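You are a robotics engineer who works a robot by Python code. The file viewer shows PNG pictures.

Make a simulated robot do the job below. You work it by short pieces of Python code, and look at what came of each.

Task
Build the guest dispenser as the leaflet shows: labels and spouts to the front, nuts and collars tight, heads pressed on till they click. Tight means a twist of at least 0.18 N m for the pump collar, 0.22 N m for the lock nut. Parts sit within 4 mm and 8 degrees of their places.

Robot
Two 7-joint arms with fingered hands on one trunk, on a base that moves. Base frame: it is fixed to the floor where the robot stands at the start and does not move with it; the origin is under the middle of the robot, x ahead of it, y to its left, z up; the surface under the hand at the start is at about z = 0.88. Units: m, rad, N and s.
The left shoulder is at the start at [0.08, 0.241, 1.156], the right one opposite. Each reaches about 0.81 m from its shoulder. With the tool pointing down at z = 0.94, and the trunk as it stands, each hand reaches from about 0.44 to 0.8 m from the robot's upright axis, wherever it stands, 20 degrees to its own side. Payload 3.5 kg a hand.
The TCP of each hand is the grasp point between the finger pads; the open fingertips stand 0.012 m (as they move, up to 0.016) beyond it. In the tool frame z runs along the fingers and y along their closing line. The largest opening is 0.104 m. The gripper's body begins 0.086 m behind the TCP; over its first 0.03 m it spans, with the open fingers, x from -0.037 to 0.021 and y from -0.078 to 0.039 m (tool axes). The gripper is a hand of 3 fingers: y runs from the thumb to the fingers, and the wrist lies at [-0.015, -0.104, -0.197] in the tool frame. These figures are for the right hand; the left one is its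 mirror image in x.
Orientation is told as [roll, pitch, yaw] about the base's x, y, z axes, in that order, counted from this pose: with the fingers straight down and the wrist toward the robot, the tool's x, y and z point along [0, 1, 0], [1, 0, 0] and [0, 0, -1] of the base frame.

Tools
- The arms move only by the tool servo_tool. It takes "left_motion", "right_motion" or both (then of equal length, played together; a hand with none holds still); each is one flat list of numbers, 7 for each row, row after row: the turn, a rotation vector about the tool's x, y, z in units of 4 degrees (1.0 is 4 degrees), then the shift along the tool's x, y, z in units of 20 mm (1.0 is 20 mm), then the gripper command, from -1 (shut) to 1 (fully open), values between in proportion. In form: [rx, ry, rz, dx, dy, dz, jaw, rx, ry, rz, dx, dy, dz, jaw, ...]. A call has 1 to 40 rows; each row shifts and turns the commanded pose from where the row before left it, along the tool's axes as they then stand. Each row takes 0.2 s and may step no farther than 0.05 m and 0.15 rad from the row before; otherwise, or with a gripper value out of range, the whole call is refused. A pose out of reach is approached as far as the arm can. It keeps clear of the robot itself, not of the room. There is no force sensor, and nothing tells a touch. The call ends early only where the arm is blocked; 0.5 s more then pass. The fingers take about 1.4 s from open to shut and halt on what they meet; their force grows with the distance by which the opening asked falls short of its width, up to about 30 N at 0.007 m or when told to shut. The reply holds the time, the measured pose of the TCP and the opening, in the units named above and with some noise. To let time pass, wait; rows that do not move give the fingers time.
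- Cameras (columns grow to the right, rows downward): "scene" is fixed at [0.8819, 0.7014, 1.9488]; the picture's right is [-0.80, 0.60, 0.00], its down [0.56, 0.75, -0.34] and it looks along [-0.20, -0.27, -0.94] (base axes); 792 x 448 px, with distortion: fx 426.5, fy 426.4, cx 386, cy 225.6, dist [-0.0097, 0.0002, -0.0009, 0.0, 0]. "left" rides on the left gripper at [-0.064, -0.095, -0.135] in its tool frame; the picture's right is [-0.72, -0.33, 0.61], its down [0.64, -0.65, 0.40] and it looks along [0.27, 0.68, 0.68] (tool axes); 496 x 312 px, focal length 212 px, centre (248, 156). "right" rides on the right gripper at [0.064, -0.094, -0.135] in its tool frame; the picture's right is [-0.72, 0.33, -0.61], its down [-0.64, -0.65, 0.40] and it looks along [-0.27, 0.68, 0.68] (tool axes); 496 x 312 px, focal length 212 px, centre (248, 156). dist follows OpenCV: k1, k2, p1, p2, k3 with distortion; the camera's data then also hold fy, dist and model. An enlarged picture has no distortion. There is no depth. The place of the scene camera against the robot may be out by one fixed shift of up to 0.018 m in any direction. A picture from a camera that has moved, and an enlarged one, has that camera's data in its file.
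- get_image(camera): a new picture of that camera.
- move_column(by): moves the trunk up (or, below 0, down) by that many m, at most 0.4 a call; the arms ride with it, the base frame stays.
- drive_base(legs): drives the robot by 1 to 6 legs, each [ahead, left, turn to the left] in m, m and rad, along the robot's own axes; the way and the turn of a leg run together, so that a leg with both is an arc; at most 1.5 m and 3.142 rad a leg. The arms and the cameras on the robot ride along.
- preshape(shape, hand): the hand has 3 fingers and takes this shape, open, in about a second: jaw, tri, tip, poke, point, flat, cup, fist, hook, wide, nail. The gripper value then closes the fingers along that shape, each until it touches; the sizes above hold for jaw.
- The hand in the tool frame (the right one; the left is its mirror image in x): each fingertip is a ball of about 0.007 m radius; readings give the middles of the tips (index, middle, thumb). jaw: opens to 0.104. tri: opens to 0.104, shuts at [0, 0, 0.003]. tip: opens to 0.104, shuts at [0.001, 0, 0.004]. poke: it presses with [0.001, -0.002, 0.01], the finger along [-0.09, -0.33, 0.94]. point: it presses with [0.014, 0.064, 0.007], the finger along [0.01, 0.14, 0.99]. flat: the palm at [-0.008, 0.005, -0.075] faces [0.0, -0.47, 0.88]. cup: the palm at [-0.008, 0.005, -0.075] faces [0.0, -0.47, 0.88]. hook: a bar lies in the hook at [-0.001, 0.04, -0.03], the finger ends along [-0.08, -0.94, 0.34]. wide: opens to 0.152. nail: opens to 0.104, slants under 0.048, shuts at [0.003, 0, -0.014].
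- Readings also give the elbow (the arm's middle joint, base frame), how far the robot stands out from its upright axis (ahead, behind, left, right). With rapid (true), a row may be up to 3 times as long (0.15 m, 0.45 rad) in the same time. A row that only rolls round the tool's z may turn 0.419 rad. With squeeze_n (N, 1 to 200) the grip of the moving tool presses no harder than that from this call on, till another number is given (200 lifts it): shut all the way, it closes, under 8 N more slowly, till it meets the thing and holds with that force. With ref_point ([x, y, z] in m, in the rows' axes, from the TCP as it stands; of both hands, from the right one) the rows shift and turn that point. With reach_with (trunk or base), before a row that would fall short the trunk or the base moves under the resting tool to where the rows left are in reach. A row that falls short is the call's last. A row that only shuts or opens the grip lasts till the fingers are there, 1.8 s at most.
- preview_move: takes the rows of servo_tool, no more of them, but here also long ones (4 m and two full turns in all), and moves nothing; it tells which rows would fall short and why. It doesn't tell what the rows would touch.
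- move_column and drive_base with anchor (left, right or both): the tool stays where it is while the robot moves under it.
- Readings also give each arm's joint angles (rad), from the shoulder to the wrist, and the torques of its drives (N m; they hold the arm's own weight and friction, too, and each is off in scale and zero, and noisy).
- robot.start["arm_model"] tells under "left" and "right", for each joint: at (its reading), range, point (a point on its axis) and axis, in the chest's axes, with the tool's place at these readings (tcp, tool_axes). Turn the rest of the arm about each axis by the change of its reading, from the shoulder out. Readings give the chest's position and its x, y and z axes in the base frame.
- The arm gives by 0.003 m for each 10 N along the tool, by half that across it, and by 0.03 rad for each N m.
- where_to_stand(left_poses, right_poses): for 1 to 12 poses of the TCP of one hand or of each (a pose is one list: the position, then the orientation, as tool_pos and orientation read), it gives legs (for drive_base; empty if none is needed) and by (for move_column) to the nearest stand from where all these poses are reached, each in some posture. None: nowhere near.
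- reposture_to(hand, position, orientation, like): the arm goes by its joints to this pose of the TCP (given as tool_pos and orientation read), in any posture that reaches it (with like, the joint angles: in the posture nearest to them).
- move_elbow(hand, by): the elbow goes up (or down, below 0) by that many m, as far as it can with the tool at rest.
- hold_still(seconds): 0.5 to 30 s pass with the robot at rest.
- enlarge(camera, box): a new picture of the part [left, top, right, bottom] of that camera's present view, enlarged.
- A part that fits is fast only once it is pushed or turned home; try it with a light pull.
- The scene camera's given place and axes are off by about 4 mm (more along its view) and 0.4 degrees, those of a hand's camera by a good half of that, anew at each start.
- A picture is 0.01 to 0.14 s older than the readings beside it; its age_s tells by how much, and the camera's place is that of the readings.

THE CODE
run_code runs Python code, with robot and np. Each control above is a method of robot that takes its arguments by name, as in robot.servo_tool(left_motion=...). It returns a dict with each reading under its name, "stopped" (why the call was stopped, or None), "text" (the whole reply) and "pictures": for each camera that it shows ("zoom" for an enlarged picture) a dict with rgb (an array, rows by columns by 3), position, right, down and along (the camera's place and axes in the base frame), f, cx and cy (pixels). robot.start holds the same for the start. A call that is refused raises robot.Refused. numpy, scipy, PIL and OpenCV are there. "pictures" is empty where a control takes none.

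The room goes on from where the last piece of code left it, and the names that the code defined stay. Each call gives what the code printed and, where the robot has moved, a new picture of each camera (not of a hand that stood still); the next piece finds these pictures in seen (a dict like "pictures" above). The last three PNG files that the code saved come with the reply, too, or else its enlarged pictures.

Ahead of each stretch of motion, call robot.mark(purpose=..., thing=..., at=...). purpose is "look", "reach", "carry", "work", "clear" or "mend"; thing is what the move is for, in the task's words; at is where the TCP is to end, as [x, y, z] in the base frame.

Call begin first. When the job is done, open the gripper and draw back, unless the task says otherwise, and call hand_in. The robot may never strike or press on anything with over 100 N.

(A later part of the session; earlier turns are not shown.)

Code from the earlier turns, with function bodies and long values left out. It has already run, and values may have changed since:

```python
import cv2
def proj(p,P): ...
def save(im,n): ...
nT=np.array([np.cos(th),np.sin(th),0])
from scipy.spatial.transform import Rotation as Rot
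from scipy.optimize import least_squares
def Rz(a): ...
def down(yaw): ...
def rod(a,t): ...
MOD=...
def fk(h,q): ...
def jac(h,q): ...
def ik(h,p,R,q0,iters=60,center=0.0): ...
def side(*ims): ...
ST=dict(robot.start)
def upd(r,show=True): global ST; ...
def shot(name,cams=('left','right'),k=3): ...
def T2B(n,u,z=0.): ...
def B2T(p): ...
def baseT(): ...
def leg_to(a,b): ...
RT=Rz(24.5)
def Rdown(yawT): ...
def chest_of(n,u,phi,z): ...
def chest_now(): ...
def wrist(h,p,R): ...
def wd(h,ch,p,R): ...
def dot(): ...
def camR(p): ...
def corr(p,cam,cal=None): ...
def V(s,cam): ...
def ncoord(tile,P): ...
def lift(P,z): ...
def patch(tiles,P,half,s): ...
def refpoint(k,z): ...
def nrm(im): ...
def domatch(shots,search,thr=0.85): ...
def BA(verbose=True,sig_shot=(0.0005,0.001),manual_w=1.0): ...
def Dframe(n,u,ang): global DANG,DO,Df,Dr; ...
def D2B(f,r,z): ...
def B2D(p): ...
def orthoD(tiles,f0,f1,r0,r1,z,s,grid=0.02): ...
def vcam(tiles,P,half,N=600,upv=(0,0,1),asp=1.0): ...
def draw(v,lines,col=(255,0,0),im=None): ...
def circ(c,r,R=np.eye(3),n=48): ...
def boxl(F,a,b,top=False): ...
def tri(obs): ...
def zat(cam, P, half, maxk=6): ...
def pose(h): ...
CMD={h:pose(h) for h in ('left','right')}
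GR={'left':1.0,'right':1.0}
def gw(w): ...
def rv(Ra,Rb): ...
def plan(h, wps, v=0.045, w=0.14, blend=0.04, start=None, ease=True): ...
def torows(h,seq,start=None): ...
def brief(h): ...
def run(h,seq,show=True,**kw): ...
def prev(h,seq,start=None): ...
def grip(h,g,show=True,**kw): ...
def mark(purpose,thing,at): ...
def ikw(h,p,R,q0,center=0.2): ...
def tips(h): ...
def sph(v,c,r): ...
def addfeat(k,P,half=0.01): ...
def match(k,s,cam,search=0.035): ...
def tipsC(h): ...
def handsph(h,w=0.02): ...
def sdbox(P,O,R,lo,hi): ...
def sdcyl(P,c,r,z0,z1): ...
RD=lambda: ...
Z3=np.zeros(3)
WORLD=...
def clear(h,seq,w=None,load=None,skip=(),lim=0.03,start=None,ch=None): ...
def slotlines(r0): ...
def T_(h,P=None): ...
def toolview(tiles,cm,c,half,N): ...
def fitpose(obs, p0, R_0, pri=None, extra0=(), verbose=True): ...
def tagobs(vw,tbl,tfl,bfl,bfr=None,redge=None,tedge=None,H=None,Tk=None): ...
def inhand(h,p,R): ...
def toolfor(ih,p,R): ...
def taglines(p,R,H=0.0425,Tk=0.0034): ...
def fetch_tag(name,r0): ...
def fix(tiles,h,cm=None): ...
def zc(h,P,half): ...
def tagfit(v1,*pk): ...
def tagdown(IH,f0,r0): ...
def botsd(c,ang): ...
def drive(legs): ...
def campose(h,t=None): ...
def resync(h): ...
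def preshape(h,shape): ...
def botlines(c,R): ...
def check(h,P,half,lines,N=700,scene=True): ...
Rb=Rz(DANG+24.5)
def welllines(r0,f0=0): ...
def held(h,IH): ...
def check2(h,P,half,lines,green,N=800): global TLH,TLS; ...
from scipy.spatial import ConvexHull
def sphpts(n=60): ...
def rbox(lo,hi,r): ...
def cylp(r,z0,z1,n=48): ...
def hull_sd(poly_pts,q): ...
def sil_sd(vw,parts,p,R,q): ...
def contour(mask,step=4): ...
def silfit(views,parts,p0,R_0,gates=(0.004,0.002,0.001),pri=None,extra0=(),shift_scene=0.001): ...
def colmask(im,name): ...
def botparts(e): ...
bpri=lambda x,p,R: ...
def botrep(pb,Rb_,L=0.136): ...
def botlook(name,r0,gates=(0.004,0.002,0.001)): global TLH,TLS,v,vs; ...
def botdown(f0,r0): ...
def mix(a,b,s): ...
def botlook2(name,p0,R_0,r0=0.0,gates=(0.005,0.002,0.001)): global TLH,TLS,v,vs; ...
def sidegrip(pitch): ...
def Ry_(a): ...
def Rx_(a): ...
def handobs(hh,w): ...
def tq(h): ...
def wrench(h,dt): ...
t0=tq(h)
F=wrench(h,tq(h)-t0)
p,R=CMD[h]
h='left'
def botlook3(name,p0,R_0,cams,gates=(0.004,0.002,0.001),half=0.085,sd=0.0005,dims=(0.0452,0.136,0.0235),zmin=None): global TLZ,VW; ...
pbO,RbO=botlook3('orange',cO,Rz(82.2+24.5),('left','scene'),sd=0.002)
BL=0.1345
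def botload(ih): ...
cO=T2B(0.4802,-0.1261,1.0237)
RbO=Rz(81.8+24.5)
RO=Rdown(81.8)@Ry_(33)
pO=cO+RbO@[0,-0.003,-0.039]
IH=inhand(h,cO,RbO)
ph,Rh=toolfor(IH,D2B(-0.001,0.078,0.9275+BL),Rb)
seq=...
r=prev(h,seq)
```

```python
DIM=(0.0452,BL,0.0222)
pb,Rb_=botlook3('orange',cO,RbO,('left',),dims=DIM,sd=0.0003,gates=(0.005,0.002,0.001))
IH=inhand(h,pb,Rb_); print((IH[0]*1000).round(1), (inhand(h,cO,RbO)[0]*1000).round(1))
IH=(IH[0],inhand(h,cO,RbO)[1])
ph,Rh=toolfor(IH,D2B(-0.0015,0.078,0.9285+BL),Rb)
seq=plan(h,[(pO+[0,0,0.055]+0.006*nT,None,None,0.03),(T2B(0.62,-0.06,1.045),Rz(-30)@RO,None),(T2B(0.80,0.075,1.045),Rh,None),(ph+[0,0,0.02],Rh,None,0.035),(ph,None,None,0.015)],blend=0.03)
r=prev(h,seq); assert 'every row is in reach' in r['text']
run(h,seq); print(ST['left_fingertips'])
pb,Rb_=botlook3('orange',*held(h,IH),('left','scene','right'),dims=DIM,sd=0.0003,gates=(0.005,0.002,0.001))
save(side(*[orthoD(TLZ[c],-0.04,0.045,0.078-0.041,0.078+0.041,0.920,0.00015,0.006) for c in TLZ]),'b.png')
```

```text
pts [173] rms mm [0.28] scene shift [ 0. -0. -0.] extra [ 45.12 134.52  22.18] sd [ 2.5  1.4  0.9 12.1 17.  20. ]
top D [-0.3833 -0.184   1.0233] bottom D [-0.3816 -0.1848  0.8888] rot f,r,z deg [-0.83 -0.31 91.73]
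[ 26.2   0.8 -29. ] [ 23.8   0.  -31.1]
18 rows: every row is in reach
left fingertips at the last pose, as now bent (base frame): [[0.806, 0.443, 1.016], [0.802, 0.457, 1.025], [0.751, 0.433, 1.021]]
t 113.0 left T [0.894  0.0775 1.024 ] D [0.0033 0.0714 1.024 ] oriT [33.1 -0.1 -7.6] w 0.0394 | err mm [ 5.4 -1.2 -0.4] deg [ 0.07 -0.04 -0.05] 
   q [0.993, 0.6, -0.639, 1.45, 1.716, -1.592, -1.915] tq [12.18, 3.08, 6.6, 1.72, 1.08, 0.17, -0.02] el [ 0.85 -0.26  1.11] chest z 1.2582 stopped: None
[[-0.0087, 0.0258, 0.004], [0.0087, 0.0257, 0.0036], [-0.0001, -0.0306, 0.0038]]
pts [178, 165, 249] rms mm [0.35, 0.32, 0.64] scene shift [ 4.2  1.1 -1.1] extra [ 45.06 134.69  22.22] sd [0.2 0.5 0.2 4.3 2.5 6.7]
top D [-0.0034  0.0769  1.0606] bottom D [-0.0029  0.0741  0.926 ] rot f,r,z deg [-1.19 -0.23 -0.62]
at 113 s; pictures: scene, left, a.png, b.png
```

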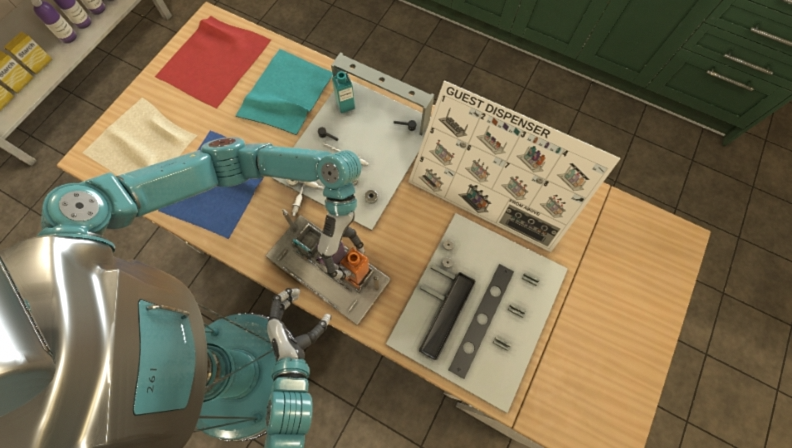

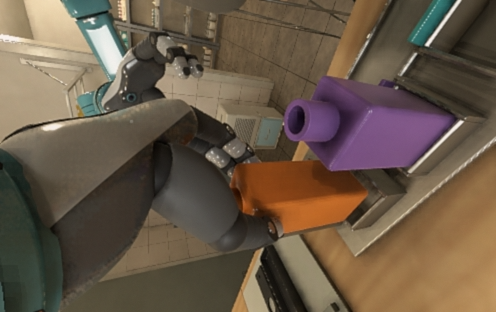

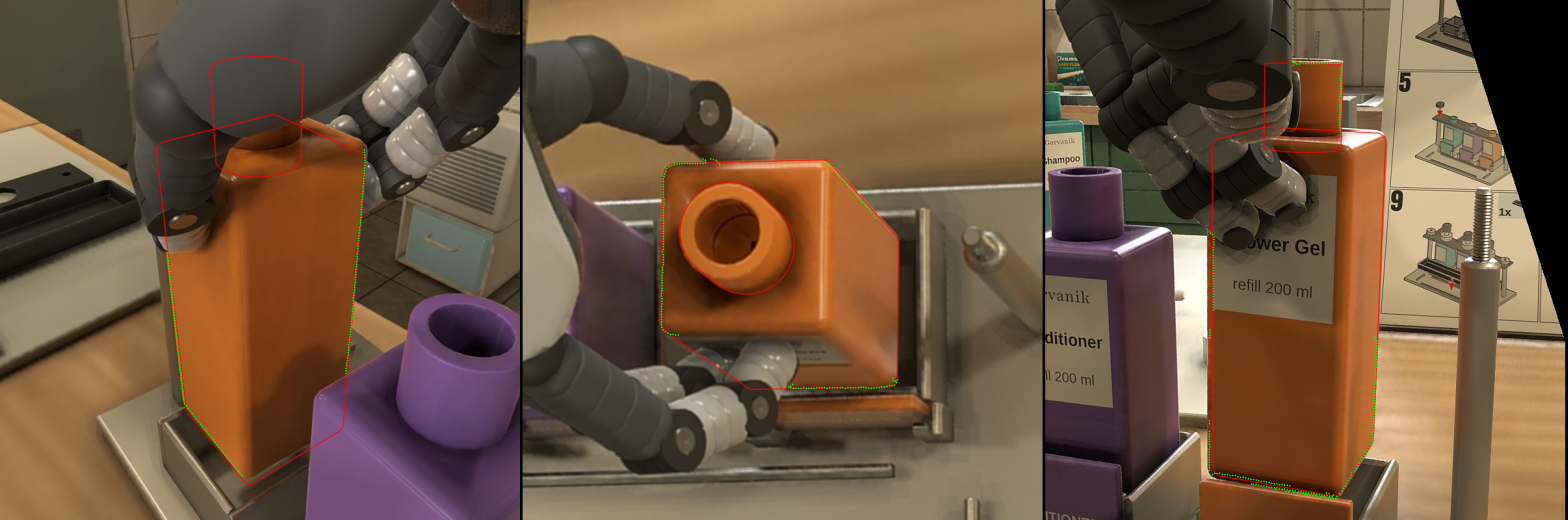

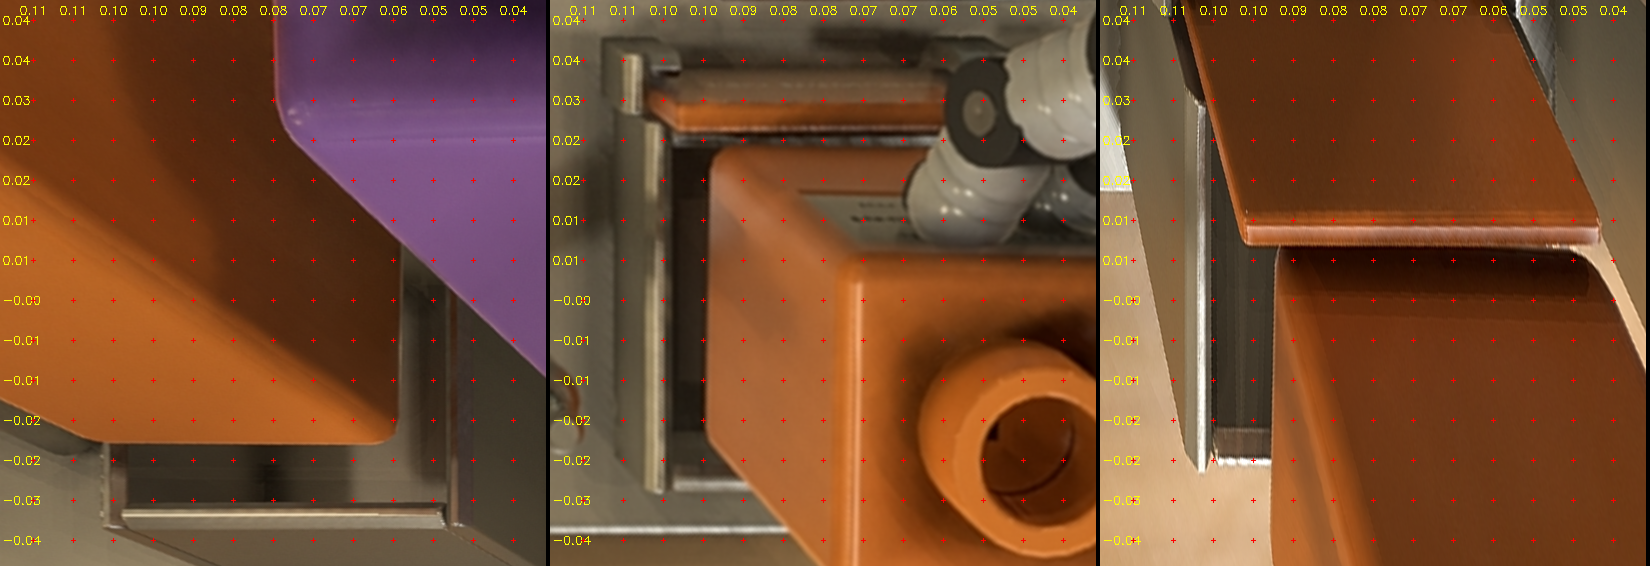

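```python
BP=botparts((0.0452,BL,0.0222))
def jointfit(views,objs,gates=(0.006,0.003,0.0015,0.001),sh=0.004,show='a.png',sc=0.62):
    # views: {cam:view}; objs: list of dict(parts,p,R,pts={cam:contour},sig=6 prior sds). The scene camera is the reference frame.
    cams=[c for c in views]; no=len(objs); x=np.zeros(6*no+6*len(cams))
    def P(x,i,c):
        o=objs[i]; d=x[6*i:6*i+6]; p=o['p']+d[:3]; R=Rot.from_rotvec(d[3:]).as_matrix()@o['R']
        if c is None: return p,R
        e=x[6*no+6*cams.index(c):][:6]; Re=Rot.from_rotvec(e[3:]).as_matrix(); c0=objs[0]['p']; return c0+Re@(p-c0)+e[:3],Re@R
    def sd(x,i,c,q):
        p,R=P(x,i,c); vw=views[c]; return (sil_sd(vw,objs[i]['parts'],p,R,q)+0.5)*np.linalg.norm(p-vw['position'])/vw['f']
    sig=np.concatenate([o['sig'] for o in objs]+[([1e-5]*6 if c=='scene' else [sh]*3+[0.004]*3) for c in cams])
    for g in gates:
        sel=[(i,c,q[np.abs(sd(x,i,c,q))<g]) for i,o in enumerate(objs) for c,q in o['pts'].items() if len(q)]
        sel=[s for s in sel if len(s[2])]
        def res(x):
            e=np.concatenate([sd(x,i,c,q) for i,c,q in sel])/(g/4); e=e/np.sqrt(np.sqrt(1+e**2))*(g/4)/0.0003/3
            return np.r_[e,x/sig]
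        s=least_squares(res,x,x_scale=0.001,max_nfev=15); x=s.x
    S=np.sqrt(np.diag(np.linalg.pinv(s.jac.T@s.jac)))
    print('rms',[(i,c,len(q),round(float(np.sqrt((sd(x,i,c,q)**2).mean())*1000),2)) for i,c,q in sel],'sd0',(S[:6]*1000).round(1))
    for k,c in enumerate(cams):
        if c!='scene': print(' ',c,'sees things shifted by D mm',(RD().T@x[6*no+6*k:][:3]*1000).round(1),'deg',np.degrees(RD().T@x[6*no+6*k+3:][:3]).round(2))
    if show:
        ims={c:views[c]['rgb'].copy() for c in cams}
        for i,c,q in sel:
            p,R=P(x,i,c)
            for m in objs[i]['parts']:
                P2=proj(views[c],p+m@R.T); cv2.polylines(ims[c],[np.round(P2[ConvexHull(P2).vertices]*16).astype(np.int32)],True,(255,0,0),1,cv2.LINE_AA,4)
            for a in q: cv2.circle(ims[c],(int(a[0]),int(a[1])),1,(0,255,0),-1)
        save(cv2.resize(side(*ims.values()),None,fx=sc,fy=sc,interpolation=cv2.INTER_AREA),show)
    return [P(x,i,None) for i in range(no)],{c:x[6*no+6*k:][:6] for k,c in enumerate(cams)}
def contour(mask,step=4):
    m=cv2.morphologyEx(mask.astype(np.uint8),cv2.MORPH_OPEN,np.ones((3,3),np.uint8)); cs,_=cv2.findContours(m,cv2.RETR_EXTERNAL,cv2.CHAIN_APPROX_NONE)
    cs=[c[::step,0] for c in cs if len(c)>60]
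    if not cs: return np.zeros((0,2))
    q=np.vstack(cs).astype(float); H,W=mask.shape
    return q[(q[:,0]>2)&(q[:,1]>2)&(q[:,0]<W-3)&(q[:,1]<H-3)]
def colmask(im,name):
    hs=cv2.cvtColor(cv2.GaussianBlur(im,(0,0),0.8),cv2.COLOR_RGB2HSV); H,S_,V_=hs[...,0].astype(int),hs[...,1],hs[...,2]
    if name=='purple': return (H>125)&(H<175)&(S_>45)&(V_>15)
    if name=='teal': return (H>60)&(H<100)&(S_>60)&(V_>15)
    if name=='orange': return (H>3)&(H<15)&(S_>150)&(V_>35)
SEAT={'purple':(D2B(-0.001,-0.001,0.89+BL),Rb)}
def botjoint(name,r0,cams=('left','scene','right')):
    global VW,TLZ
    p0,R_0=held(h,IH); P=D2B(0,r0*0.65,0.985); VW={}; TLZ={}
    for c in cams:
        TLZ[c]=zat(c,P,0.1 if c!='scene' else 0.085)
        if c!='scene': TLZ[c]=fix(TLZ[c],c)
        VW[c]=vcam(TLZ[c],P,0.09,850,upv=-Df if c=='scene' else (0,0,1))
    objs=[dict(parts=BP,p=p0,R=R_0,pts={c:contour(colmask(VW[c]['rgb'],name)) for c in cams},sig=[0.01]*3+[0.1]*3),
          dict(parts=BP,p=SEAT['purple'][0],R=SEAT['purple'][1],pts={c:contour(colmask(VW[c]['rgb'],'purple')) for c in cams},sig=[0.002,0.002,0.0001,0.001,0.001,0.03])]
    ps,sh=jointfit(VW,objs); botrep(*ps[0],BL); botrep(*ps[1],BL); return ps[0]
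pb,Rb_=botjoint('orange',0.078)
```

```text
rms [(0, 'left', 219, 0.25), (0, 'scene', 228, 0.31), (0, 'right', 392, 0.33), (1, 'left', 259, 0.16), (1, 'scene', 48, 0.6), (1, 'right', 189, 0.3)] sd0 [0.2 0.2 0.3 2.2 2.2 5.4]
  left sees things shifted by D mm [-6.  -1.5  1.9] deg [ 0.01  0.13 -0.04]
  right sees things shifted by D mm [ 0.7  0.8 -1.4] deg [-0.25 -0.06 -0.04]
top D [0.0017 0.0774 1.0628] bottom D [0.002  0.0751 0.9283] rot f,r,z deg [-1.   -0.13 -1.56]
top D [-7.0000e-04 -1.4000e-03  1.0245e+00] bottom D [-7.0e-04 -1.4e-03  8.9e-01] rot f,r,z deg [-0.   -0.    1.11]
at 113 s; pictures: a.png
```

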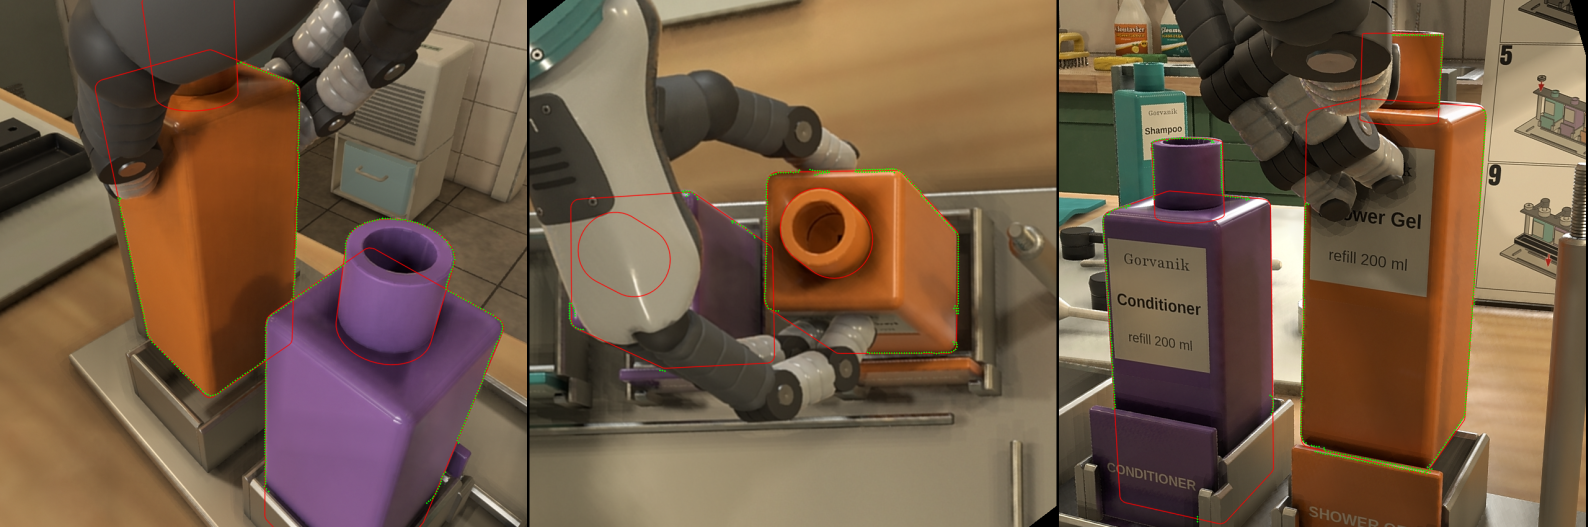

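```python
CMD[h]=(CMD[h][0]+RD()@[0.006,0.0015,-0.0019],CMD[h][1]); IH=inhand(h,pb,Rb_)
def insert_bottle(name,r0):
    global IH
    f0=-0.001; r1=r0-0.001
    run(h,plan(h,[(*toolfor(IH,D2B(f0,r1,0.924+BL),Rb),None,0.004)]))
    pb,Rb_=botjoint(name,r0); b=B2D(pb-Rb_[:,2]*BL); e=b[:2]-[f0,r1]; print('offset mm',(e*1000).round(1))
    if np.abs(e).max()>0.0016: return False
    IH=inhand(h,pb,Rb_); t0=tq(h)
    run(h,plan(h,[(*toolfor(IH,D2B(f0,r1,0.9225+BL),Rb),None,0.003),(*toolfor(IH,D2B(f0,r1,0.9145+BL),Rb),None,0.004)],blend=0.0005)); F=wrench(h,tq(h)-t0); print(ST[h+'_fingertips'],F)
    pb,Rb_=botjoint(name,r0); b=B2D(pb-Rb_[:,2]*BL)
    if b[2]>0.9175: return False
    t0=tq(h); run(h,plan(h,[(*toolfor(IH,D2B(f0,r1,0.8905+BL),Rb),None,0.009)])); print(ST[h+'_fingertips'],wrench(h,tq(h)-t0))
    botjoint(name,r0); return True
print(insert_bottle('orange',0.078))
```

```text
t 113.7 left T [0.8897 0.0786 1.0193] D [-0.0012  0.0719  1.0193] oriT [34.   0.  -6.3] w 0.0394 | err mm [-2.4 -1.5  1.2] deg [ 0.07 -0.1  -0.35] 
   q [0.974, 0.607, -0.628, 1.45, 1.709, -1.567, -1.927] tq [12.05, 4.41, 6.81, 2.34, 0.99, 0.25, 0.0] el [ 0.85 -0.26  1.11] chest z 1.2582 stopped: None
rms [(0, 'left', 209, 0.31), (0, 'scene', 224, 0.34), (0, 'right', 380, 0.38), (1, 'left', 267, 0.18), (1, 'scene', 55, 0.64), (1, 'right', 199, 0.32)] sd0 [0.2 0.2 0.3 2.3 2.3 5.6]
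  left sees things shifted by D mm [ 1.7 -0.2 -0.3] deg [ 0.    0.24 -0.02]
  right sees things shifted by D mm [-0.2  0.4 -1.2] deg [-0.11 -0.1   0.01]
top D [-0.0027  0.0776  1.059 ] bottom D [-0.0024  0.0771  0.9245] rot f,r,z deg [-0.23 -0.12 -0.68]
top D [ 1.0000e-04 -1.3000e-03  1.0245e+00] bottom D [ 1.0e-04 -1.3e-03  8.9e-01] rot f,r,z deg [-0.   -0.    1.39]
offset mm [-1.4  0.1]
t 114.8 left T [0.8908 0.0784 1.0087] D [-0.      0.0719  1.0087] oriT [34.3  0.2 -5.6] w 0.0394 | err mm [-2.9 -1.   0.6] deg [ 0.03  0.   -0.28] 
   q [0.942, 0.616, -0.627, 1.468, 1.695, -1.538, -1.934] tq [12.04, 3.8, 6.38, 1.87, 0.76, 0.23, -0.01] el [ 0.85 -0.27  1.11] chest z 1.2582 stopped: None
[[-0.0087, 0.0258, 0.004], [0.0087, 0.0257, 0.0036], [-0.0001, -0.0306, 0.0038]] (array([ 0.9, -1.1,  1.1]), array([0.16, 0.04, 0.11]))
rms [(0, 'left', 182, 0.53), (0, 'scene', 253, 0.49), (0, 'right', 314, 0.36), (1, 'left', 283, 0.2), (1, 'scene', 50, 0.67), (1, 'right', 233, 0.41)] sd0 [0.2 0.2 0.3 2.3 2.8 6. ]
  left sees things shifted by D mm [ 0.2 -1.4  0.9] deg [-0.01  0.19  0.03]
  right sees things shifted by D mm [ 0.   0.7 -1.5] deg [-0.42 -0.03 -0.  ]
top D [-0.0029  0.0756  1.0479] bottom D [0.0025 0.0786 0.9135] rot f,r,z deg [ 1.25 -2.32  0.51]
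top D [ 1.2000e-03 -1.0000e-04  1.0245e+00] bottom D [ 1.2e-03 -1.0e-04  8.9e-01] rot f,r,z deg [-0.01 -0.01  1.98]
t 115.9 left T [0.8913 0.0781 0.9848] D [5.000e-04 7.160e-02 9.848e-01] oriT [34.5  0.2 -5.7] w 0.0394 | err mm [-2.4 -1.4  0.7] deg [ 0.32  0.04 -0.4 ] 
   q [0.904, 0.607, -0.634, 1.445, 1.677, -1.511, -1.983] tq [10.46, 4.57, 5.64, 1.78, 0.31, 0.05, 0.03] el [ 0.86 -0.28  1.1 ] chest z 1.2583 stopped: None
[[-0.0087, 0.0258, 0.004], [0.0087, 0.0257, 0.0036], [0.0006, -0.0297, 0.0018]] (array([-0.5,  0.7,  2.7]), array([-0.06, -0.16, -0.15]))
rms [(0, 'left', 86, 0.49), (0, 'scene', 215, 0.46), (0, 'right', 262, 0.45), (1, 'left', 321, 0.18), (1, 'scene', 55, 0.35), (1, 'right', 129, 0.32)] sd0 [0.2 0.2 0.3 3.  2.8 7.6]
  left sees things shifted by D mm [ 1.5  1.1 -0.2] deg [-0.07  0.07  0.04]
  right sees things shifted by D mm [ 0.4  1.3 -2.6] deg [ 0.18 -0.04 -0.05]
top D [-0.0021  0.0759  1.0246] bottom D [0.     0.0755 0.8901] rot f,r,z deg [-0.19 -0.91  0.41]
top D [ 2.0000e-04 -2.0000e-03  1.0245e+00] bottom D [ 2.0e-04 -2.1e-03  8.9e-01] rot f,r,z deg [-0.02 -0.02  0.75]
True
at 116 s; pictures: scene, left, a.png
```

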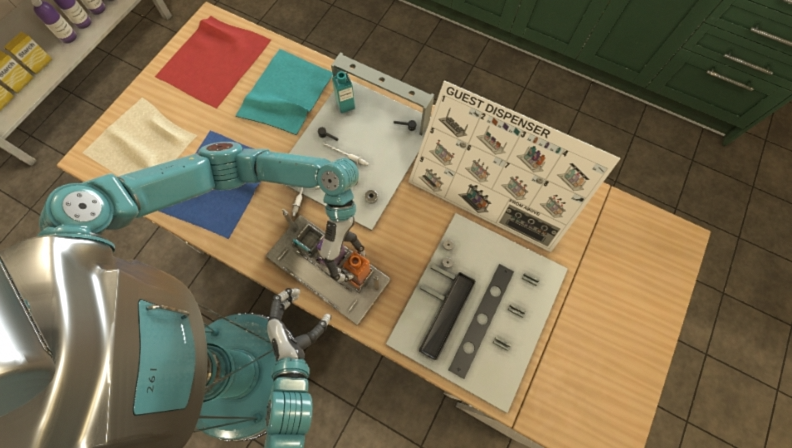

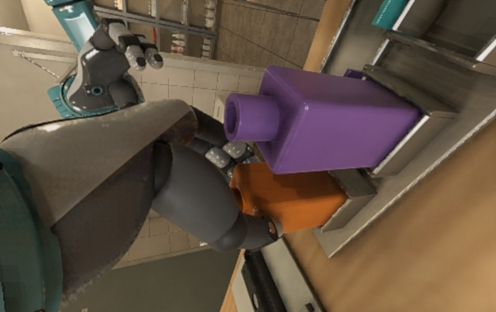

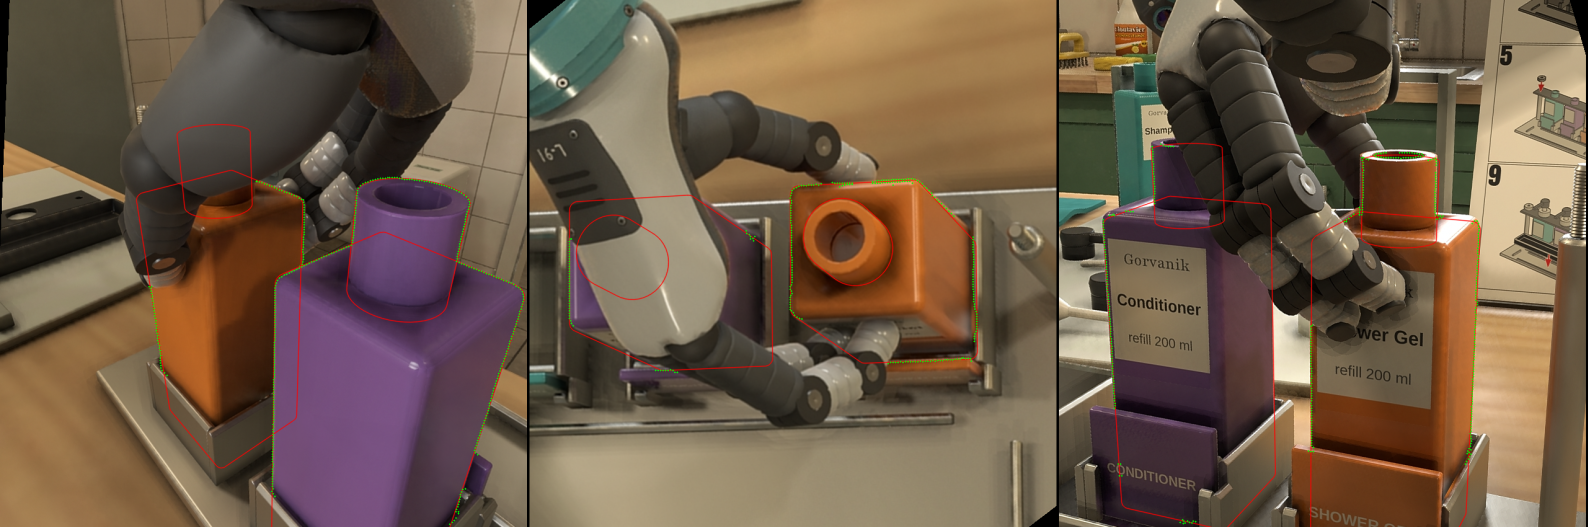

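```python
WORLD['botorange']=botsd(D2B(0,0.077,0),DANG); WORLD.pop('righthand',None)
def run2(sl,sr,show=True,**kw):
    n=max(len(sl),len(sr)); sl=sl+[sl[-1]]*(n-len(sl)); sr=sr+[sr[-1]]*(n-len(sr))
    for k in range(0,n,40):
        a,b=sl[k:k+40],sr[k:k+40]
        r=upd(robot.servo_tool(left_motion=torows('left',a),right_motion=torows('right',b),**kw),False)
        for hh,s in (('left',a),('right',b)): CMD[hh]=s[-1][:2]; GR[hh]=s[-1][2]
        if r['stopped']:
            print('STOPPED',r['stopped']); brief('left'); brief('right'); raise RuntimeError('stopped')
    if show: brief('left'); brief('right')
cT=T2B(0.464,-0.205,1.0237); RbT=Rz(48.7+24.5)
p,R=CMD[h]; GR0=GR[h]; GR[h]=gw(0.062)
for tilt,dx,dz in ((45,0.005,-0.045),(55,0.006,-0.045),(50,0.007,-0.05)):
    RTl=Rdown(138.7)@Ry_(tilt); pT_=cT+RbT@[dx,0,dz]; preT=pT_-0.06*RTl[:,2]
    s2=plan(h,[(pT_,RTl,gw(0.060))],start=(preT,RTl)); clear(h,s2,w=0.060,start=(preT,RTl))
    IHt=(RTl.T@(cT-pT_),RTl.T@RbT); pf,Rf=toolfor(IHt,D2B(-0.001,-0.079,0.89+BL),Rb)
    chA=chest_of(1.414,0.117,212.6,1.258)
    s3=plan(h,[(pf,Rf,gw(0.056))],start=(pf+[0,0,0.05],Rf)); clear(h,s3,w=0.056,start=(pf+[0,0,0.05],Rf),ch=chA)
    q,e=ik(h,chA[1].T@(pf-chA[0]),chA[1].T@Rf,ST['left_joint angles'],iters=100,center=0.2); print(q.round(2),e,B2T(chA[0]+chA[1]@fk(h,q)[2][3]).round(2))
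GR[h]=GR0
```

```text
clear: {'rack': (-12, 4, 'z-0.04'), 'botteal': (7, 3, 'z0.00')} wrist dist 0.50..0.52 rows 4
clear: {'postL': (4, 1, 'z-0.01'), 'botpurple': (1, 3, 'z-0.02')} wrist dist 0.52..0.53 rows 3
[ 1.11  0.01 -0.98  1.04  1.49 -1.   -1.9 ] 1.6582546874341683e-06 [ 1.26 -0.24  1.11]
clear: {'rack': (-7, 4, 'z-0.04'), 'botteal': (7, 4, 'z0.00')} wrist dist 0.49..0.51 rows 4
clear: {'postL': (5, 1, 'z-0.01'), 'botpurple': (1, 3, 'z-0.02')} wrist dist 0.51..0.52 rows 3
[ 1.    0.07 -0.95  1.17  1.49 -0.87 -2.03] 1.5854360933133516e-06 [ 1.29 -0.25  1.08]
clear: {'rack': (-6, 4, 'z-0.04'), 'botteal': (7, 3, 'z0.00')} wrist dist 0.50..0.52 rows 4
clear: {'postL': (6, 1, 'z-0.01'), 'botpurple': (1, 3, 'z-0.03')} wrist dist 0.51..0.52 rows 3
[ 1.04  0.05 -0.97  1.12  1.48 -0.93 -1.96] 1.5296439355454843e-06 [ 1.28 -0.24  1.09]
at 116 s; pictures: none, as the robot has not moved
```

```python
GR0=GR[h]; GR[h]=gw(0.06)
for tilt,dx,dz in ((62,0.006,-0.060),(68,0.007,-0.060),(68,0.007,-0.055)):
    RTl=Rdown(138.7)@Ry_(tilt); pT_=cT+RbT@[dx,0,dz]; preT=pT_-0.06*RTl[:,2]
    s2=plan(h,[(pT_,RTl,gw(0.060))],start=(preT,RTl)); clear(h,s2,w=0.060,start=(preT,RTl))
    IHt=(RTl.T@(cT-pT_),RTl.T@RbT); pf,Rf=toolfor(IHt,D2B(-0.001,-0.079,0.89+BL),Rb)
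    s3=plan(h,[(pf,Rf,gw(0.056))],start=(pf+[0,0,0.05],Rf)); clear(h,s3,w=0.045,start=(pf+[0,0,0.05],Rf),ch=chA)
    q,e=ik(h,chA[1].T@(pf-chA[0]),chA[1].T@Rf,ST['left_joint angles'],iters=100,center=0.2); print(q.round(2),e,B2T(chA[0]+chA[1]@fk(h,q)[2][3]).round(2),B2T(wrist(h,pf,Rf)).round(2))
GR[h]=GR0
```

```text
clear: {'rack': (8, 3, 'z-0.04'), 'botteal': (7, 3, 'z0.00')} wrist dist 0.50..0.52 rows 4
clear: {'wells': (28, 3, 'z0.00'), 'postL': (9, 1, 'z-0.01'), 'tags': (22, 3, 'z-0.01'), 'botpurple': (4, 3, 'z-0.03')} wrist dist 0.50..0.51 rows 3
[ 0.9   0.07 -0.9   1.19  1.51 -0.8  -2.22] 2.222967762660831e-06 [ 1.3  -0.24  1.06] [ 1.03 -0.2   1.07]
clear: {'rack': (13, 4, 'z-0.04'), 'botteal': (7, 3, 'z0.00')} wrist dist 0.51..0.53 rows 4
clear: {'wells': (28, 3, 'z0.00'), 'postL': (10, 1, 'z-0.01'), 'tags': (20, 3, 'z-0.01'), 'botpurple': (5, 3, 'z-0.03')} wrist dist 0.50..0.51 rows 3
[ 0.82  0.07 -0.84  1.21  1.55 -0.76 -2.38] 2.780940213709392e-06 [ 1.32 -0.23  1.04] [ 1.04 -0.2   1.05]
clear: {'rack': (9, 4, 'z-0.04'), 'botteal': (7, 3, 'z0.00')} wrist dist 0.51..0.52 rows 4
clear: {'postL': (10, 1, 'z-0.01'), 'tags': (25, 3, 'z-0.01'), 'botpurple': (5, 3, 'z-0.03')} wrist dist 0.49..0.51 rows 3
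[ 0.83  0.08 -0.85  1.22  1.54 -0.76 -2.35] 2.6895023037411913e-06 [ 1.32 -0.23  1.05] [ 1.04 -0.2   1.06]
at 116 s; pictures: none, as the robot has not moved
```

```python
RTl=Rdown(138.7)@Ry_(62); pT_=cT+RbT@[0.006,0,-0.060]; preT=pT_-0.055*RTl[:,2]
mark('clear','orange bottle',CMD[h][0]+[0,0,0.07])
grip(h,gw(0.062),show=False)
p,R=CMD[h]
sl=plan(h,[(p+[0,0,0.075],None,None,0.035),(T2B(0.76,0.02,1.07),Rdown(40)@Ry_(40),None),(T2B(0.60,-0.09,1.035),Rdown(110)@Ry_(55),None),(preT,RTl,gw(0.06))],blend=0.03)
clear(h,sl); r=prev(h,sl); assert 'every row is in reach' in r['text']
b=baseT(); parkR=T2B(b[0],b[1],1.07)+Rz(b[2]-212.6)@(T2B(0.842,0.407)-T2B(1.414,0.117)); RparkR=Rdown(265+b[2]-212.6)
R1=mix(CMD['right'],(parkR,RparkR),0.5)[1]
sr=plan('right',[(T2B(1.42,0.35,1.25)-wrist('right',Z3,R1),R1,None),(parkR,RparkR,gw(0.052))],blend=0.08); clear('right',sr); r=prev('right',sr); assert 'every row is in reach' in r['text']
mark('reach','teal bottle',pT_)
run2(sl,sr)
pb,Rb_=botlook3('teal',cT,RbT,('left','scene'),dims=DIM,sd=0.0003,gates=(0.005,0.002,0.001)); print(B2T(pb).round(4),np.degrees(Rot.from_matrix(RT.T@Rb_).as_euler('xyz')).round(1))
```

```text
clear: {'rack': (18, 22, 'z-0.01'), 'botteal': (20, 22, 'z0.00'), 'botpurple': (18, 1, 'z-0.10'), 'botorange': (6, 1, 'z0.00')} wrist dist 0.37..0.50 rows 22
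22 rows: every row is in reach
left fingertips at the last pose, as now bent (base frame): [[0.484, 0.067, 0.982], [0.481, 0.059, 0.997], [0.557, 0.042, 0.989]]
clear: {} wrist dist 0.34..0.46 rows 17
17 rows: every row is in reach
right fingertips at the last pose, as now bent (base frame): [[1.249, 0.951, 1.065], [1.243, 0.968, 1.065], [1.322, 0.991, 1.066]]
t 122.2 left T [ 0.4975 -0.164   0.9923] D [-0.3581 -0.2201  0.9923] oriT [ 6.200e+01 -1.000e-01  1.384e+02] w 0.0609 | err mm [-2.5  0.   2.8] deg [ 0.04  0.11 -0.25] 
   q [0.702, 0.712, -0.367, 1.262, -0.309, -1.222, 0.0] tq [10.54, 10.54, 5.22, 2.93, -0.84, 0.22, -0.01] el [ 0.86 -0.33  1.08] chest z 1.2567 stopped: None
t 122.2 right T [1.5755 0.3523 1.0705] D [0.6428 0.4333 1.0705] oriT [-1.000e-01 -2.000e-01  1.793e+02] w 0.0527 | err mm [ 2.5 -0.8  0.5] deg [-0.02  0.18 -0.08] 
   q [0.997, 1.841, -1.072, 1.517, 2.386, -1.246, -1.361] tq [3.61, 11.0, 5.06, -1.58, 0.36, 0.07, -0.01] el [1.75 0.1  1.3 ] chest z 1.2567 stopped: None
pts [350, 177] rms mm [0.44, 0.35] scene shift [-0.8 -1.3  1.1] extra [ 45.36 134.47  22.28] sd [ 0.7  0.8  0.3  6.2  5.7 11.2]
top D [-0.3867 -0.2662  1.0215] bottom D [-0.3833 -0.2638  0.8871] rot f,r,z deg [ 0.19 -1.85 58.62]
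[ 0.463  -0.206   1.0215] [-0.7 -1.6 51.1]
at 122 s; pictures: scene, right, left, a.png
```

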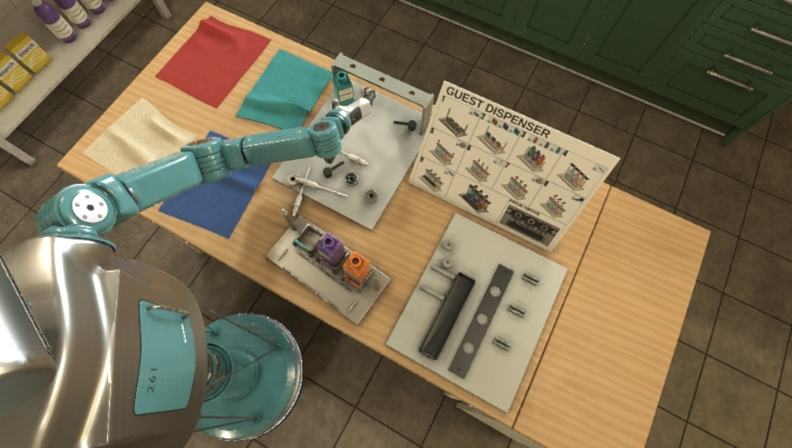

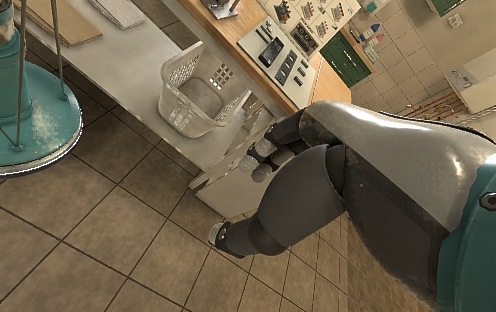

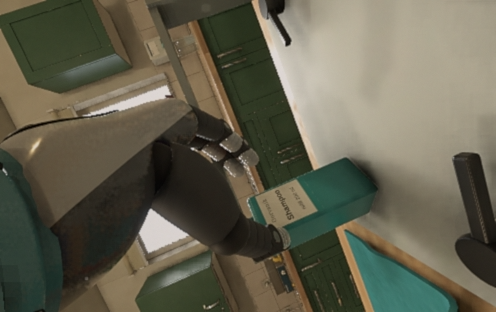

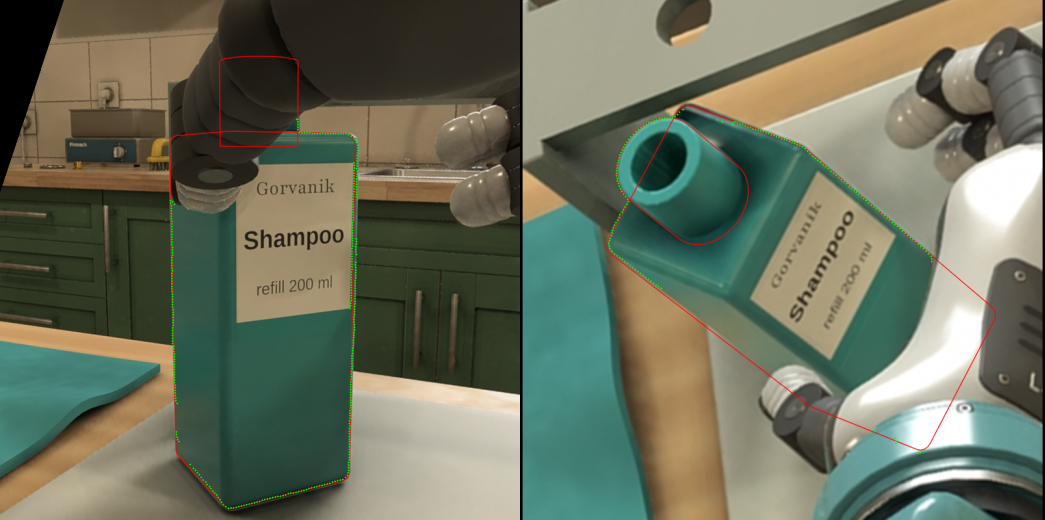

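```python
CMD[h]=(CMD[h][0]+T2B(-0.002,0,0.0023),CMD[h][1])
seq=plan(h,[(pT_-0.035*RTl[:,2],RTl,None,0.025),(pT_,RTl,None,0.02)],blend=0.008); clear(h,seq); r=prev(h,seq); assert 'every row is in reach' in r['text']
run(h,seq)
mark('carry','teal bottle',D2B(0.005,-0.079,0.9645))
grip(h,-1,squeeze_n=14); print(ST['left_fingertips'])
del WORLD['botteal']; IH=inhand(h,cT,RbT)
dout=Rz(48.7-15)@nT
seq=plan(h,[(pT_+[0,0,0.005],None,None,0.01),(pT_+0.04*dout+[0,0,0.006],None,None,0.02),(pT_+0.075*dout+[0,0,0.06],None,None,0.035),(T2B(0.66,-0.17,1.06),Rdown(115)@Ry_(62),None)],blend=0.015)
clear(h,seq,w=0.042,load=botload(IH)); r=prev(h,seq); assert 'every row is in reach' in r['text']
run(h,seq); print(ST['left_fingertips'])
pb,Rb_=botlook3('teal',*held(h,IH),('left','scene'),dims=DIM,sd=0.0003,gates=(0.005,0.002,0.001))
ih2=inhand(h,pb,Rb_); print(((ih2[0]-IH[0])*1000).round(1),np.degrees(rv(IH[1],ih2[1])).round(1))
```

```text
clear: {'rack': (8, 3, 'z-0.04'), 'botteal': (7, 4, 'z0.00')} wrist dist 0.50..0.52 rows 4
4 rows: every row is in reach
left fingertips at the last pose, as now bent (base frame): [[0.472, 0.021, 0.954], [0.469, 0.014, 0.969], [0.544, -0.004, 0.961]]
t 123.4 left T [ 0.4657 -0.2007  0.9647] D [-0.3848 -0.2607  0.9647] oriT [ 6.200e+01 -1.000e-01  1.383e+02] w 0.0609 | err mm [-2.3 -0.2  1. ] deg [ 0.02  0.05 -0.37] 
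   q [0.681, 0.75, -0.344, 1.115, -0.3, -1.049, 0.038] tq [10.78, 10.6, 4.67, 2.45, -1.02, 0.19, 0.1] el [ 0.85 -0.34  1.08] chest z 1.2567 stopped: None
t 124.8 left T [ 0.4658 -0.2005  0.9644] D [-0.3847 -0.2605  0.9644] oriT [ 6.200e+01 -1.000e-01  1.383e+02] w 0.0397 | err mm [-2.2 -0.   0.7] deg [ 0.02  0.05 -0.37] 
   q [0.681, 0.749, -0.346, 1.114, -0.3, -1.049, 0.038] tq [10.42, 11.51, 4.95, 2.69, -0.78, 0.17, 0.01] el [ 0.85 -0.34  1.08] chest z 1.2567 stopped: None
[[-0.0091, 0.0257, 0.0039], [0.0087, 0.0266, 0.0041], [0.0003, -0.0304, 0.0032]]
clear: {'table': (1, 1, 'load'), 'rack': (9, 1, 'z-0.04'), 'rackleg2': (17, 1, 'load')} wrist dist 0.30..0.52 rows 9
9 rows: every row is in reach
left fingertips at the last pose, as now bent (base frame): [[0.651, 0.134, 1.05], [0.646, 0.129, 1.064], [0.69, 0.096, 1.058]]
t 127.2 left T [ 0.6572 -0.1712  1.0563] D [-0.1989 -0.2063  1.0563] oriT [ 62.2   0.3 115. ] w 0.0395 | err mm [-2.8 -1.2 -3.7] deg [-0.31 -0.11 -0.04] 
   q [0.12, 1.033, -0.113, 2.248, -0.033, -1.442, -0.047] tq [6.44, 11.57, 6.6, 1.62, -1.1, 0.15, -0.02] el [ 0.88 -0.47  1.1 ] chest z 1.2591 stopped: None
[[-0.0091, 0.0257, 0.0039], [0.0084, 0.0265, 0.004], [-0.0014, -0.0299, 0.0035]]
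pts [243, 79] rms mm [0.18, 0.31] scene shift [ 0.7 -3.1  1.9] extra [ 45.25 134.52  22.13] sd [0.8 0.4 0.2 4.3 8.  8.2]
top D [-0.1996 -0.206   1.1196] bottom D [-0.1986 -0.2078  0.9851] rot f,r,z deg [-0.85 -0.19 35.38]
[-1.5  0.7 -2. ] [-0.9  0.1  2.8]
at 127 s; pictures: scene, left, a.png
```

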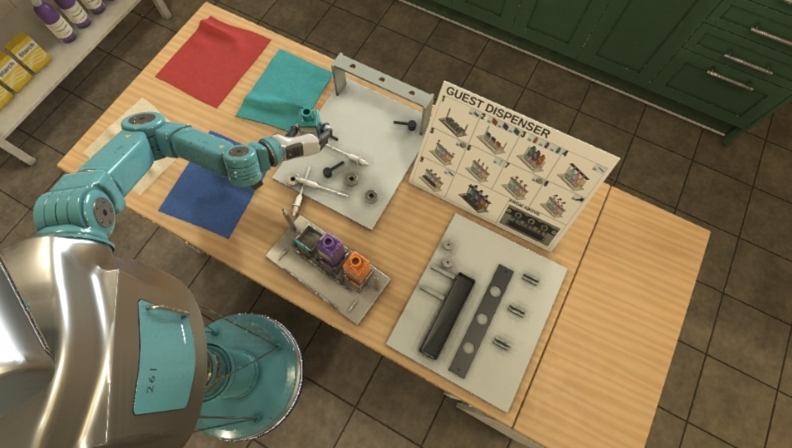

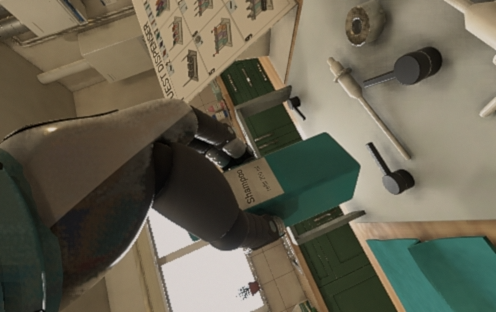

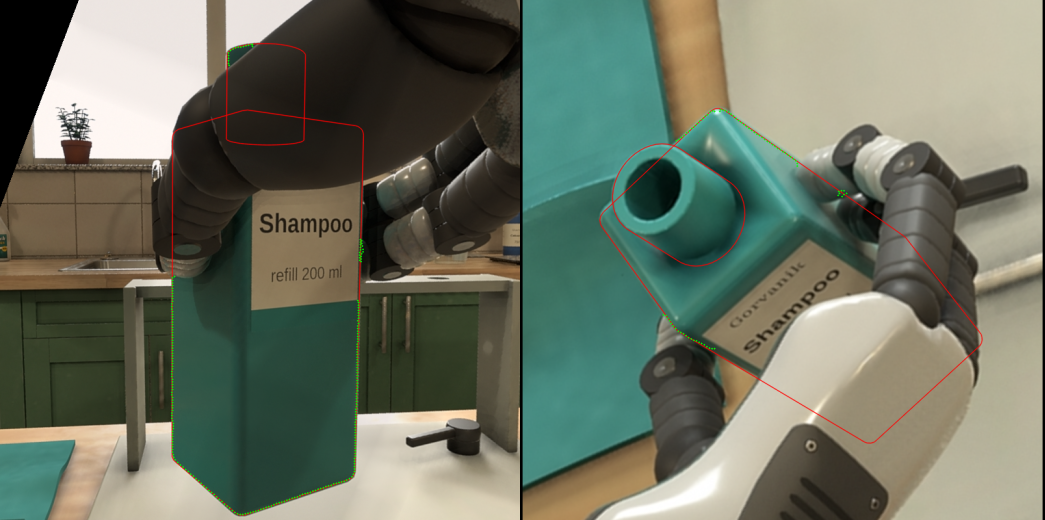

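```python
IH=(ih2[0],IH[1])
mark('carry','teal bottle',D2B(0.005,-0.079,0.9645))
drive([leg_to(baseT(),(1.44,0.07,208))]); brief('left'); brief('right'); resync('left'); resync('right')
ch=chest_now(); print('shoulders',[B2T(ch[0]+ch[1]@MOD[x]['pt'][1]).round(3) for x in MOD])
ph,Rh=toolfor(IH,D2B(-0.0015,-0.079,0.930+BL),Rb)
p,R=CMD[h]
seq=plan(h,[(T2B(1.02,-0.30,1.05),mix((p,R),(ph,Rh),0.6)[1],None),(D2B(0.085,-0.085,1.03),Rh,None),(ph+[0,0,0.022],Rh,None,0.03),(ph,None,None,0.015)],blend=0.035)
clear(h,seq,w=0.042,load=botload(IH)); r=prev(h,seq)
```

```text
base [ 1.44000e+00  6.30000e-02 -1.51869e+02] None
t 131.1 left T [ 1.2711 -0.5871  1.0569] D [ 0.4644 -0.5379  1.0569] oriT [ 6.210e+01  1.000e-01 -1.638e+02] w 0.039 | err mm [ 1.4 -1.2 -3.1] deg [-0.04 -0.11  0.02] 
   q [0.117, 1.033, -0.11, 2.248, -0.031, -1.44, -0.047] tq [6.59, 11.49, 6.61, 1.72, -1.21, 0.15, 0.02] el [ 1.6  -0.42  1.1 ] chest z 1.2593 stopped: None
t 131.1 right T [0.893  0.3978 1.0713] D [-0.0399  0.3888  1.0713] oriT [  0.   -0.2 -99.6] w 0.0527 | err mm [0.5 1.4 1.3] deg [-0.22 -0.06 -0.09] 
   q [0.995, 1.838, -1.075, 1.515, 2.386, -1.243, -1.363] tq [3.86, 11.98, 5.01, -1.08, 0.39, 0.17, -0.05] el [1.17 0.53 1.3 ] chest z 1.2593 stopped: None
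tcp vs cam [-0.4  1.5  0.5] [-0.06 -0.01  0.05]
tcp vs cam [-2.4 -0.5 -0. ] [0.02 0.02 0.05]
shoulders [array([ 1.506, -0.175,  1.257]), array([1.281, 0.25 , 1.258])]
clear: {'wells': (8, 20, 'load'), 'postL': (8, 19, 'z-0.01'), 'tags': (6, 20, 'load'), 'botpurple': (9, 20, 'z-0.02')} wrist dist 0.27..0.50 rows 20
20 rows: every row is in reach
left fingertips at the last pose, as now bent (base frame): [[0.818, 0.322, 0.995], [0.81, 0.32, 1.01], [0.832, 0.268, 1.003]]
at 131 s; pictures: scene, right, left
```

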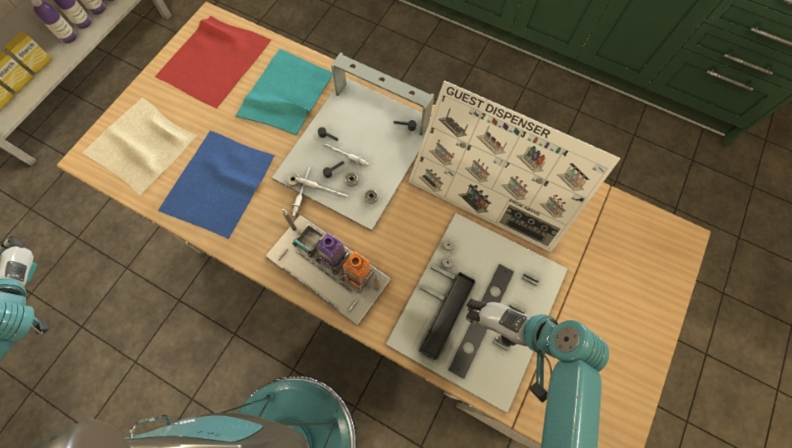

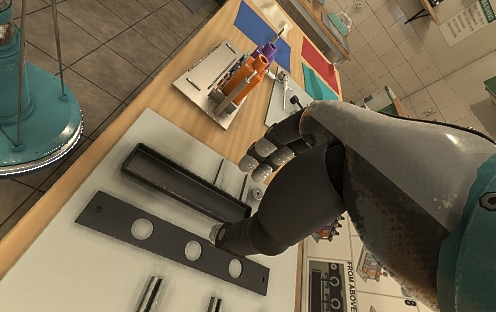

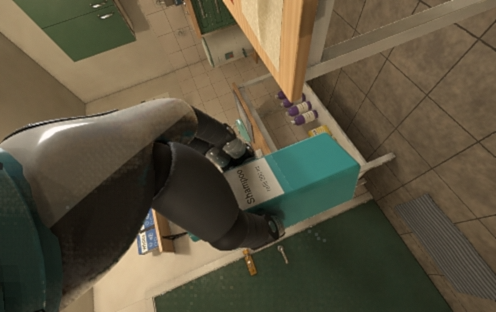

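```python
ph,Rh=toolfor(IH,D2B(0.03,-0.079,0.948+BL),Rb)
seq=plan(h,[(T2B(1.02,-0.30,1.05),mix((p,R),(ph,Rh),0.6)[1],None),(D2B(0.095,-0.085,1.03),Rh,None),(ph,Rh,None,0.03)],blend=0.035)
clear(h,seq,w=0.042,load=botload(IH)); r=prev(h,seq); assert 'every row is in reach' in r['text']
run(h,seq); print(ST['left_fingertips'])
def botjoint(name,r0,cams=('left','scene')):
    global VW,TLZ,SH
    p0,R_0=held(h,IH); P=D2B(0.01,r0*0.5,0.985); VW={}; TLZ={}
    for c in cams:
        TLZ[c]=zat(c,P,0.1 if c!='scene' else 0.085)
        if c!='scene': TLZ[c]=fix(TLZ[c],c)
        VW[c]=vcam(TLZ[c],P,0.1,850,upv=-Df if c=='scene' else (0,0,1))
    objs=[dict(parts=BP,p=p0,R=R_0,pts={c:contour(colmask(VW[c]['rgb'],name)) for c in cams},sig=[0.01]*3+[0.1]*3),
          dict(parts=BP,p=SEAT['purple'][0],R=SEAT['purple'][1],pts={c:contour(colmask(VW[c]['rgb'],'purple')) for c in cams},sig=[0.002,0.002,0.0001,0.001,0.001,0.03])]
    ps,SH=jointfit(VW,objs); botrep(*ps[0],BL); botrep(*ps[1],BL); return ps[0]
pb,Rb_=botjoint('teal',-0.078)
```

```text
clear: {'wells': (26, 18, 'load'), 'postL': (27, 18, 'load'), 'tags': (15, 17, 'load'), 'botpurple': (27, 18, 'z-0.00')} wrist dist 0.27..0.47 rows 18
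18 rows: every row is in reach
left fingertips at the last pose, as now bent (base frame): [[0.848, 0.331, 1.013], [0.841, 0.329, 1.028], [0.862, 0.277, 1.02]]
t 135.1 left T [ 0.9039 -0.0766  1.022 ] D [ 0.0333 -0.0801  1.022 ] oriT [61.8  0.  82.5] w 0.039 | err mm [-0.3 -0.3 -0.9] deg [ 0.07 -0.22  0.02] 
   q [1.129, 0.257, -1.239, 1.468, 1.464, -0.545, -1.716] tq [13.17, -2.28, 7.89, 2.27, 0.33, 0.54, 0.06] el [ 1.3  -0.34  1.12] chest z 1.2593 stopped: None
[[-0.0079, 0.0253, 0.0045], [0.0084, 0.0265, 0.004], [-0.0014, -0.0299, 0.0035]]
rms [(0, 'left', 250, 0.18), (0, 'scene', 157, 0.2), (1, 'left', 57, 0.52), (1, 'scene', 149, 0.37)] sd0 [0.2 0.4 0.5 3.1 3.3 7.5]
  left sees things shifted by D mm [2.2 2.3 1.1] deg [0.07 0.02 0.  ]
top D [ 0.0278 -0.0823  1.0815] bottom D [ 0.0278 -0.0836  0.947 ] rot f,r,z deg [-0.55  0.05  1.53]
top D [-0.0014 -0.002   1.0245] bottom D [-0.0014 -0.002   0.89  ] rot f,r,z deg [-0.01  0.    1.05]
at 135 s; pictures: scene, left, a.png
```

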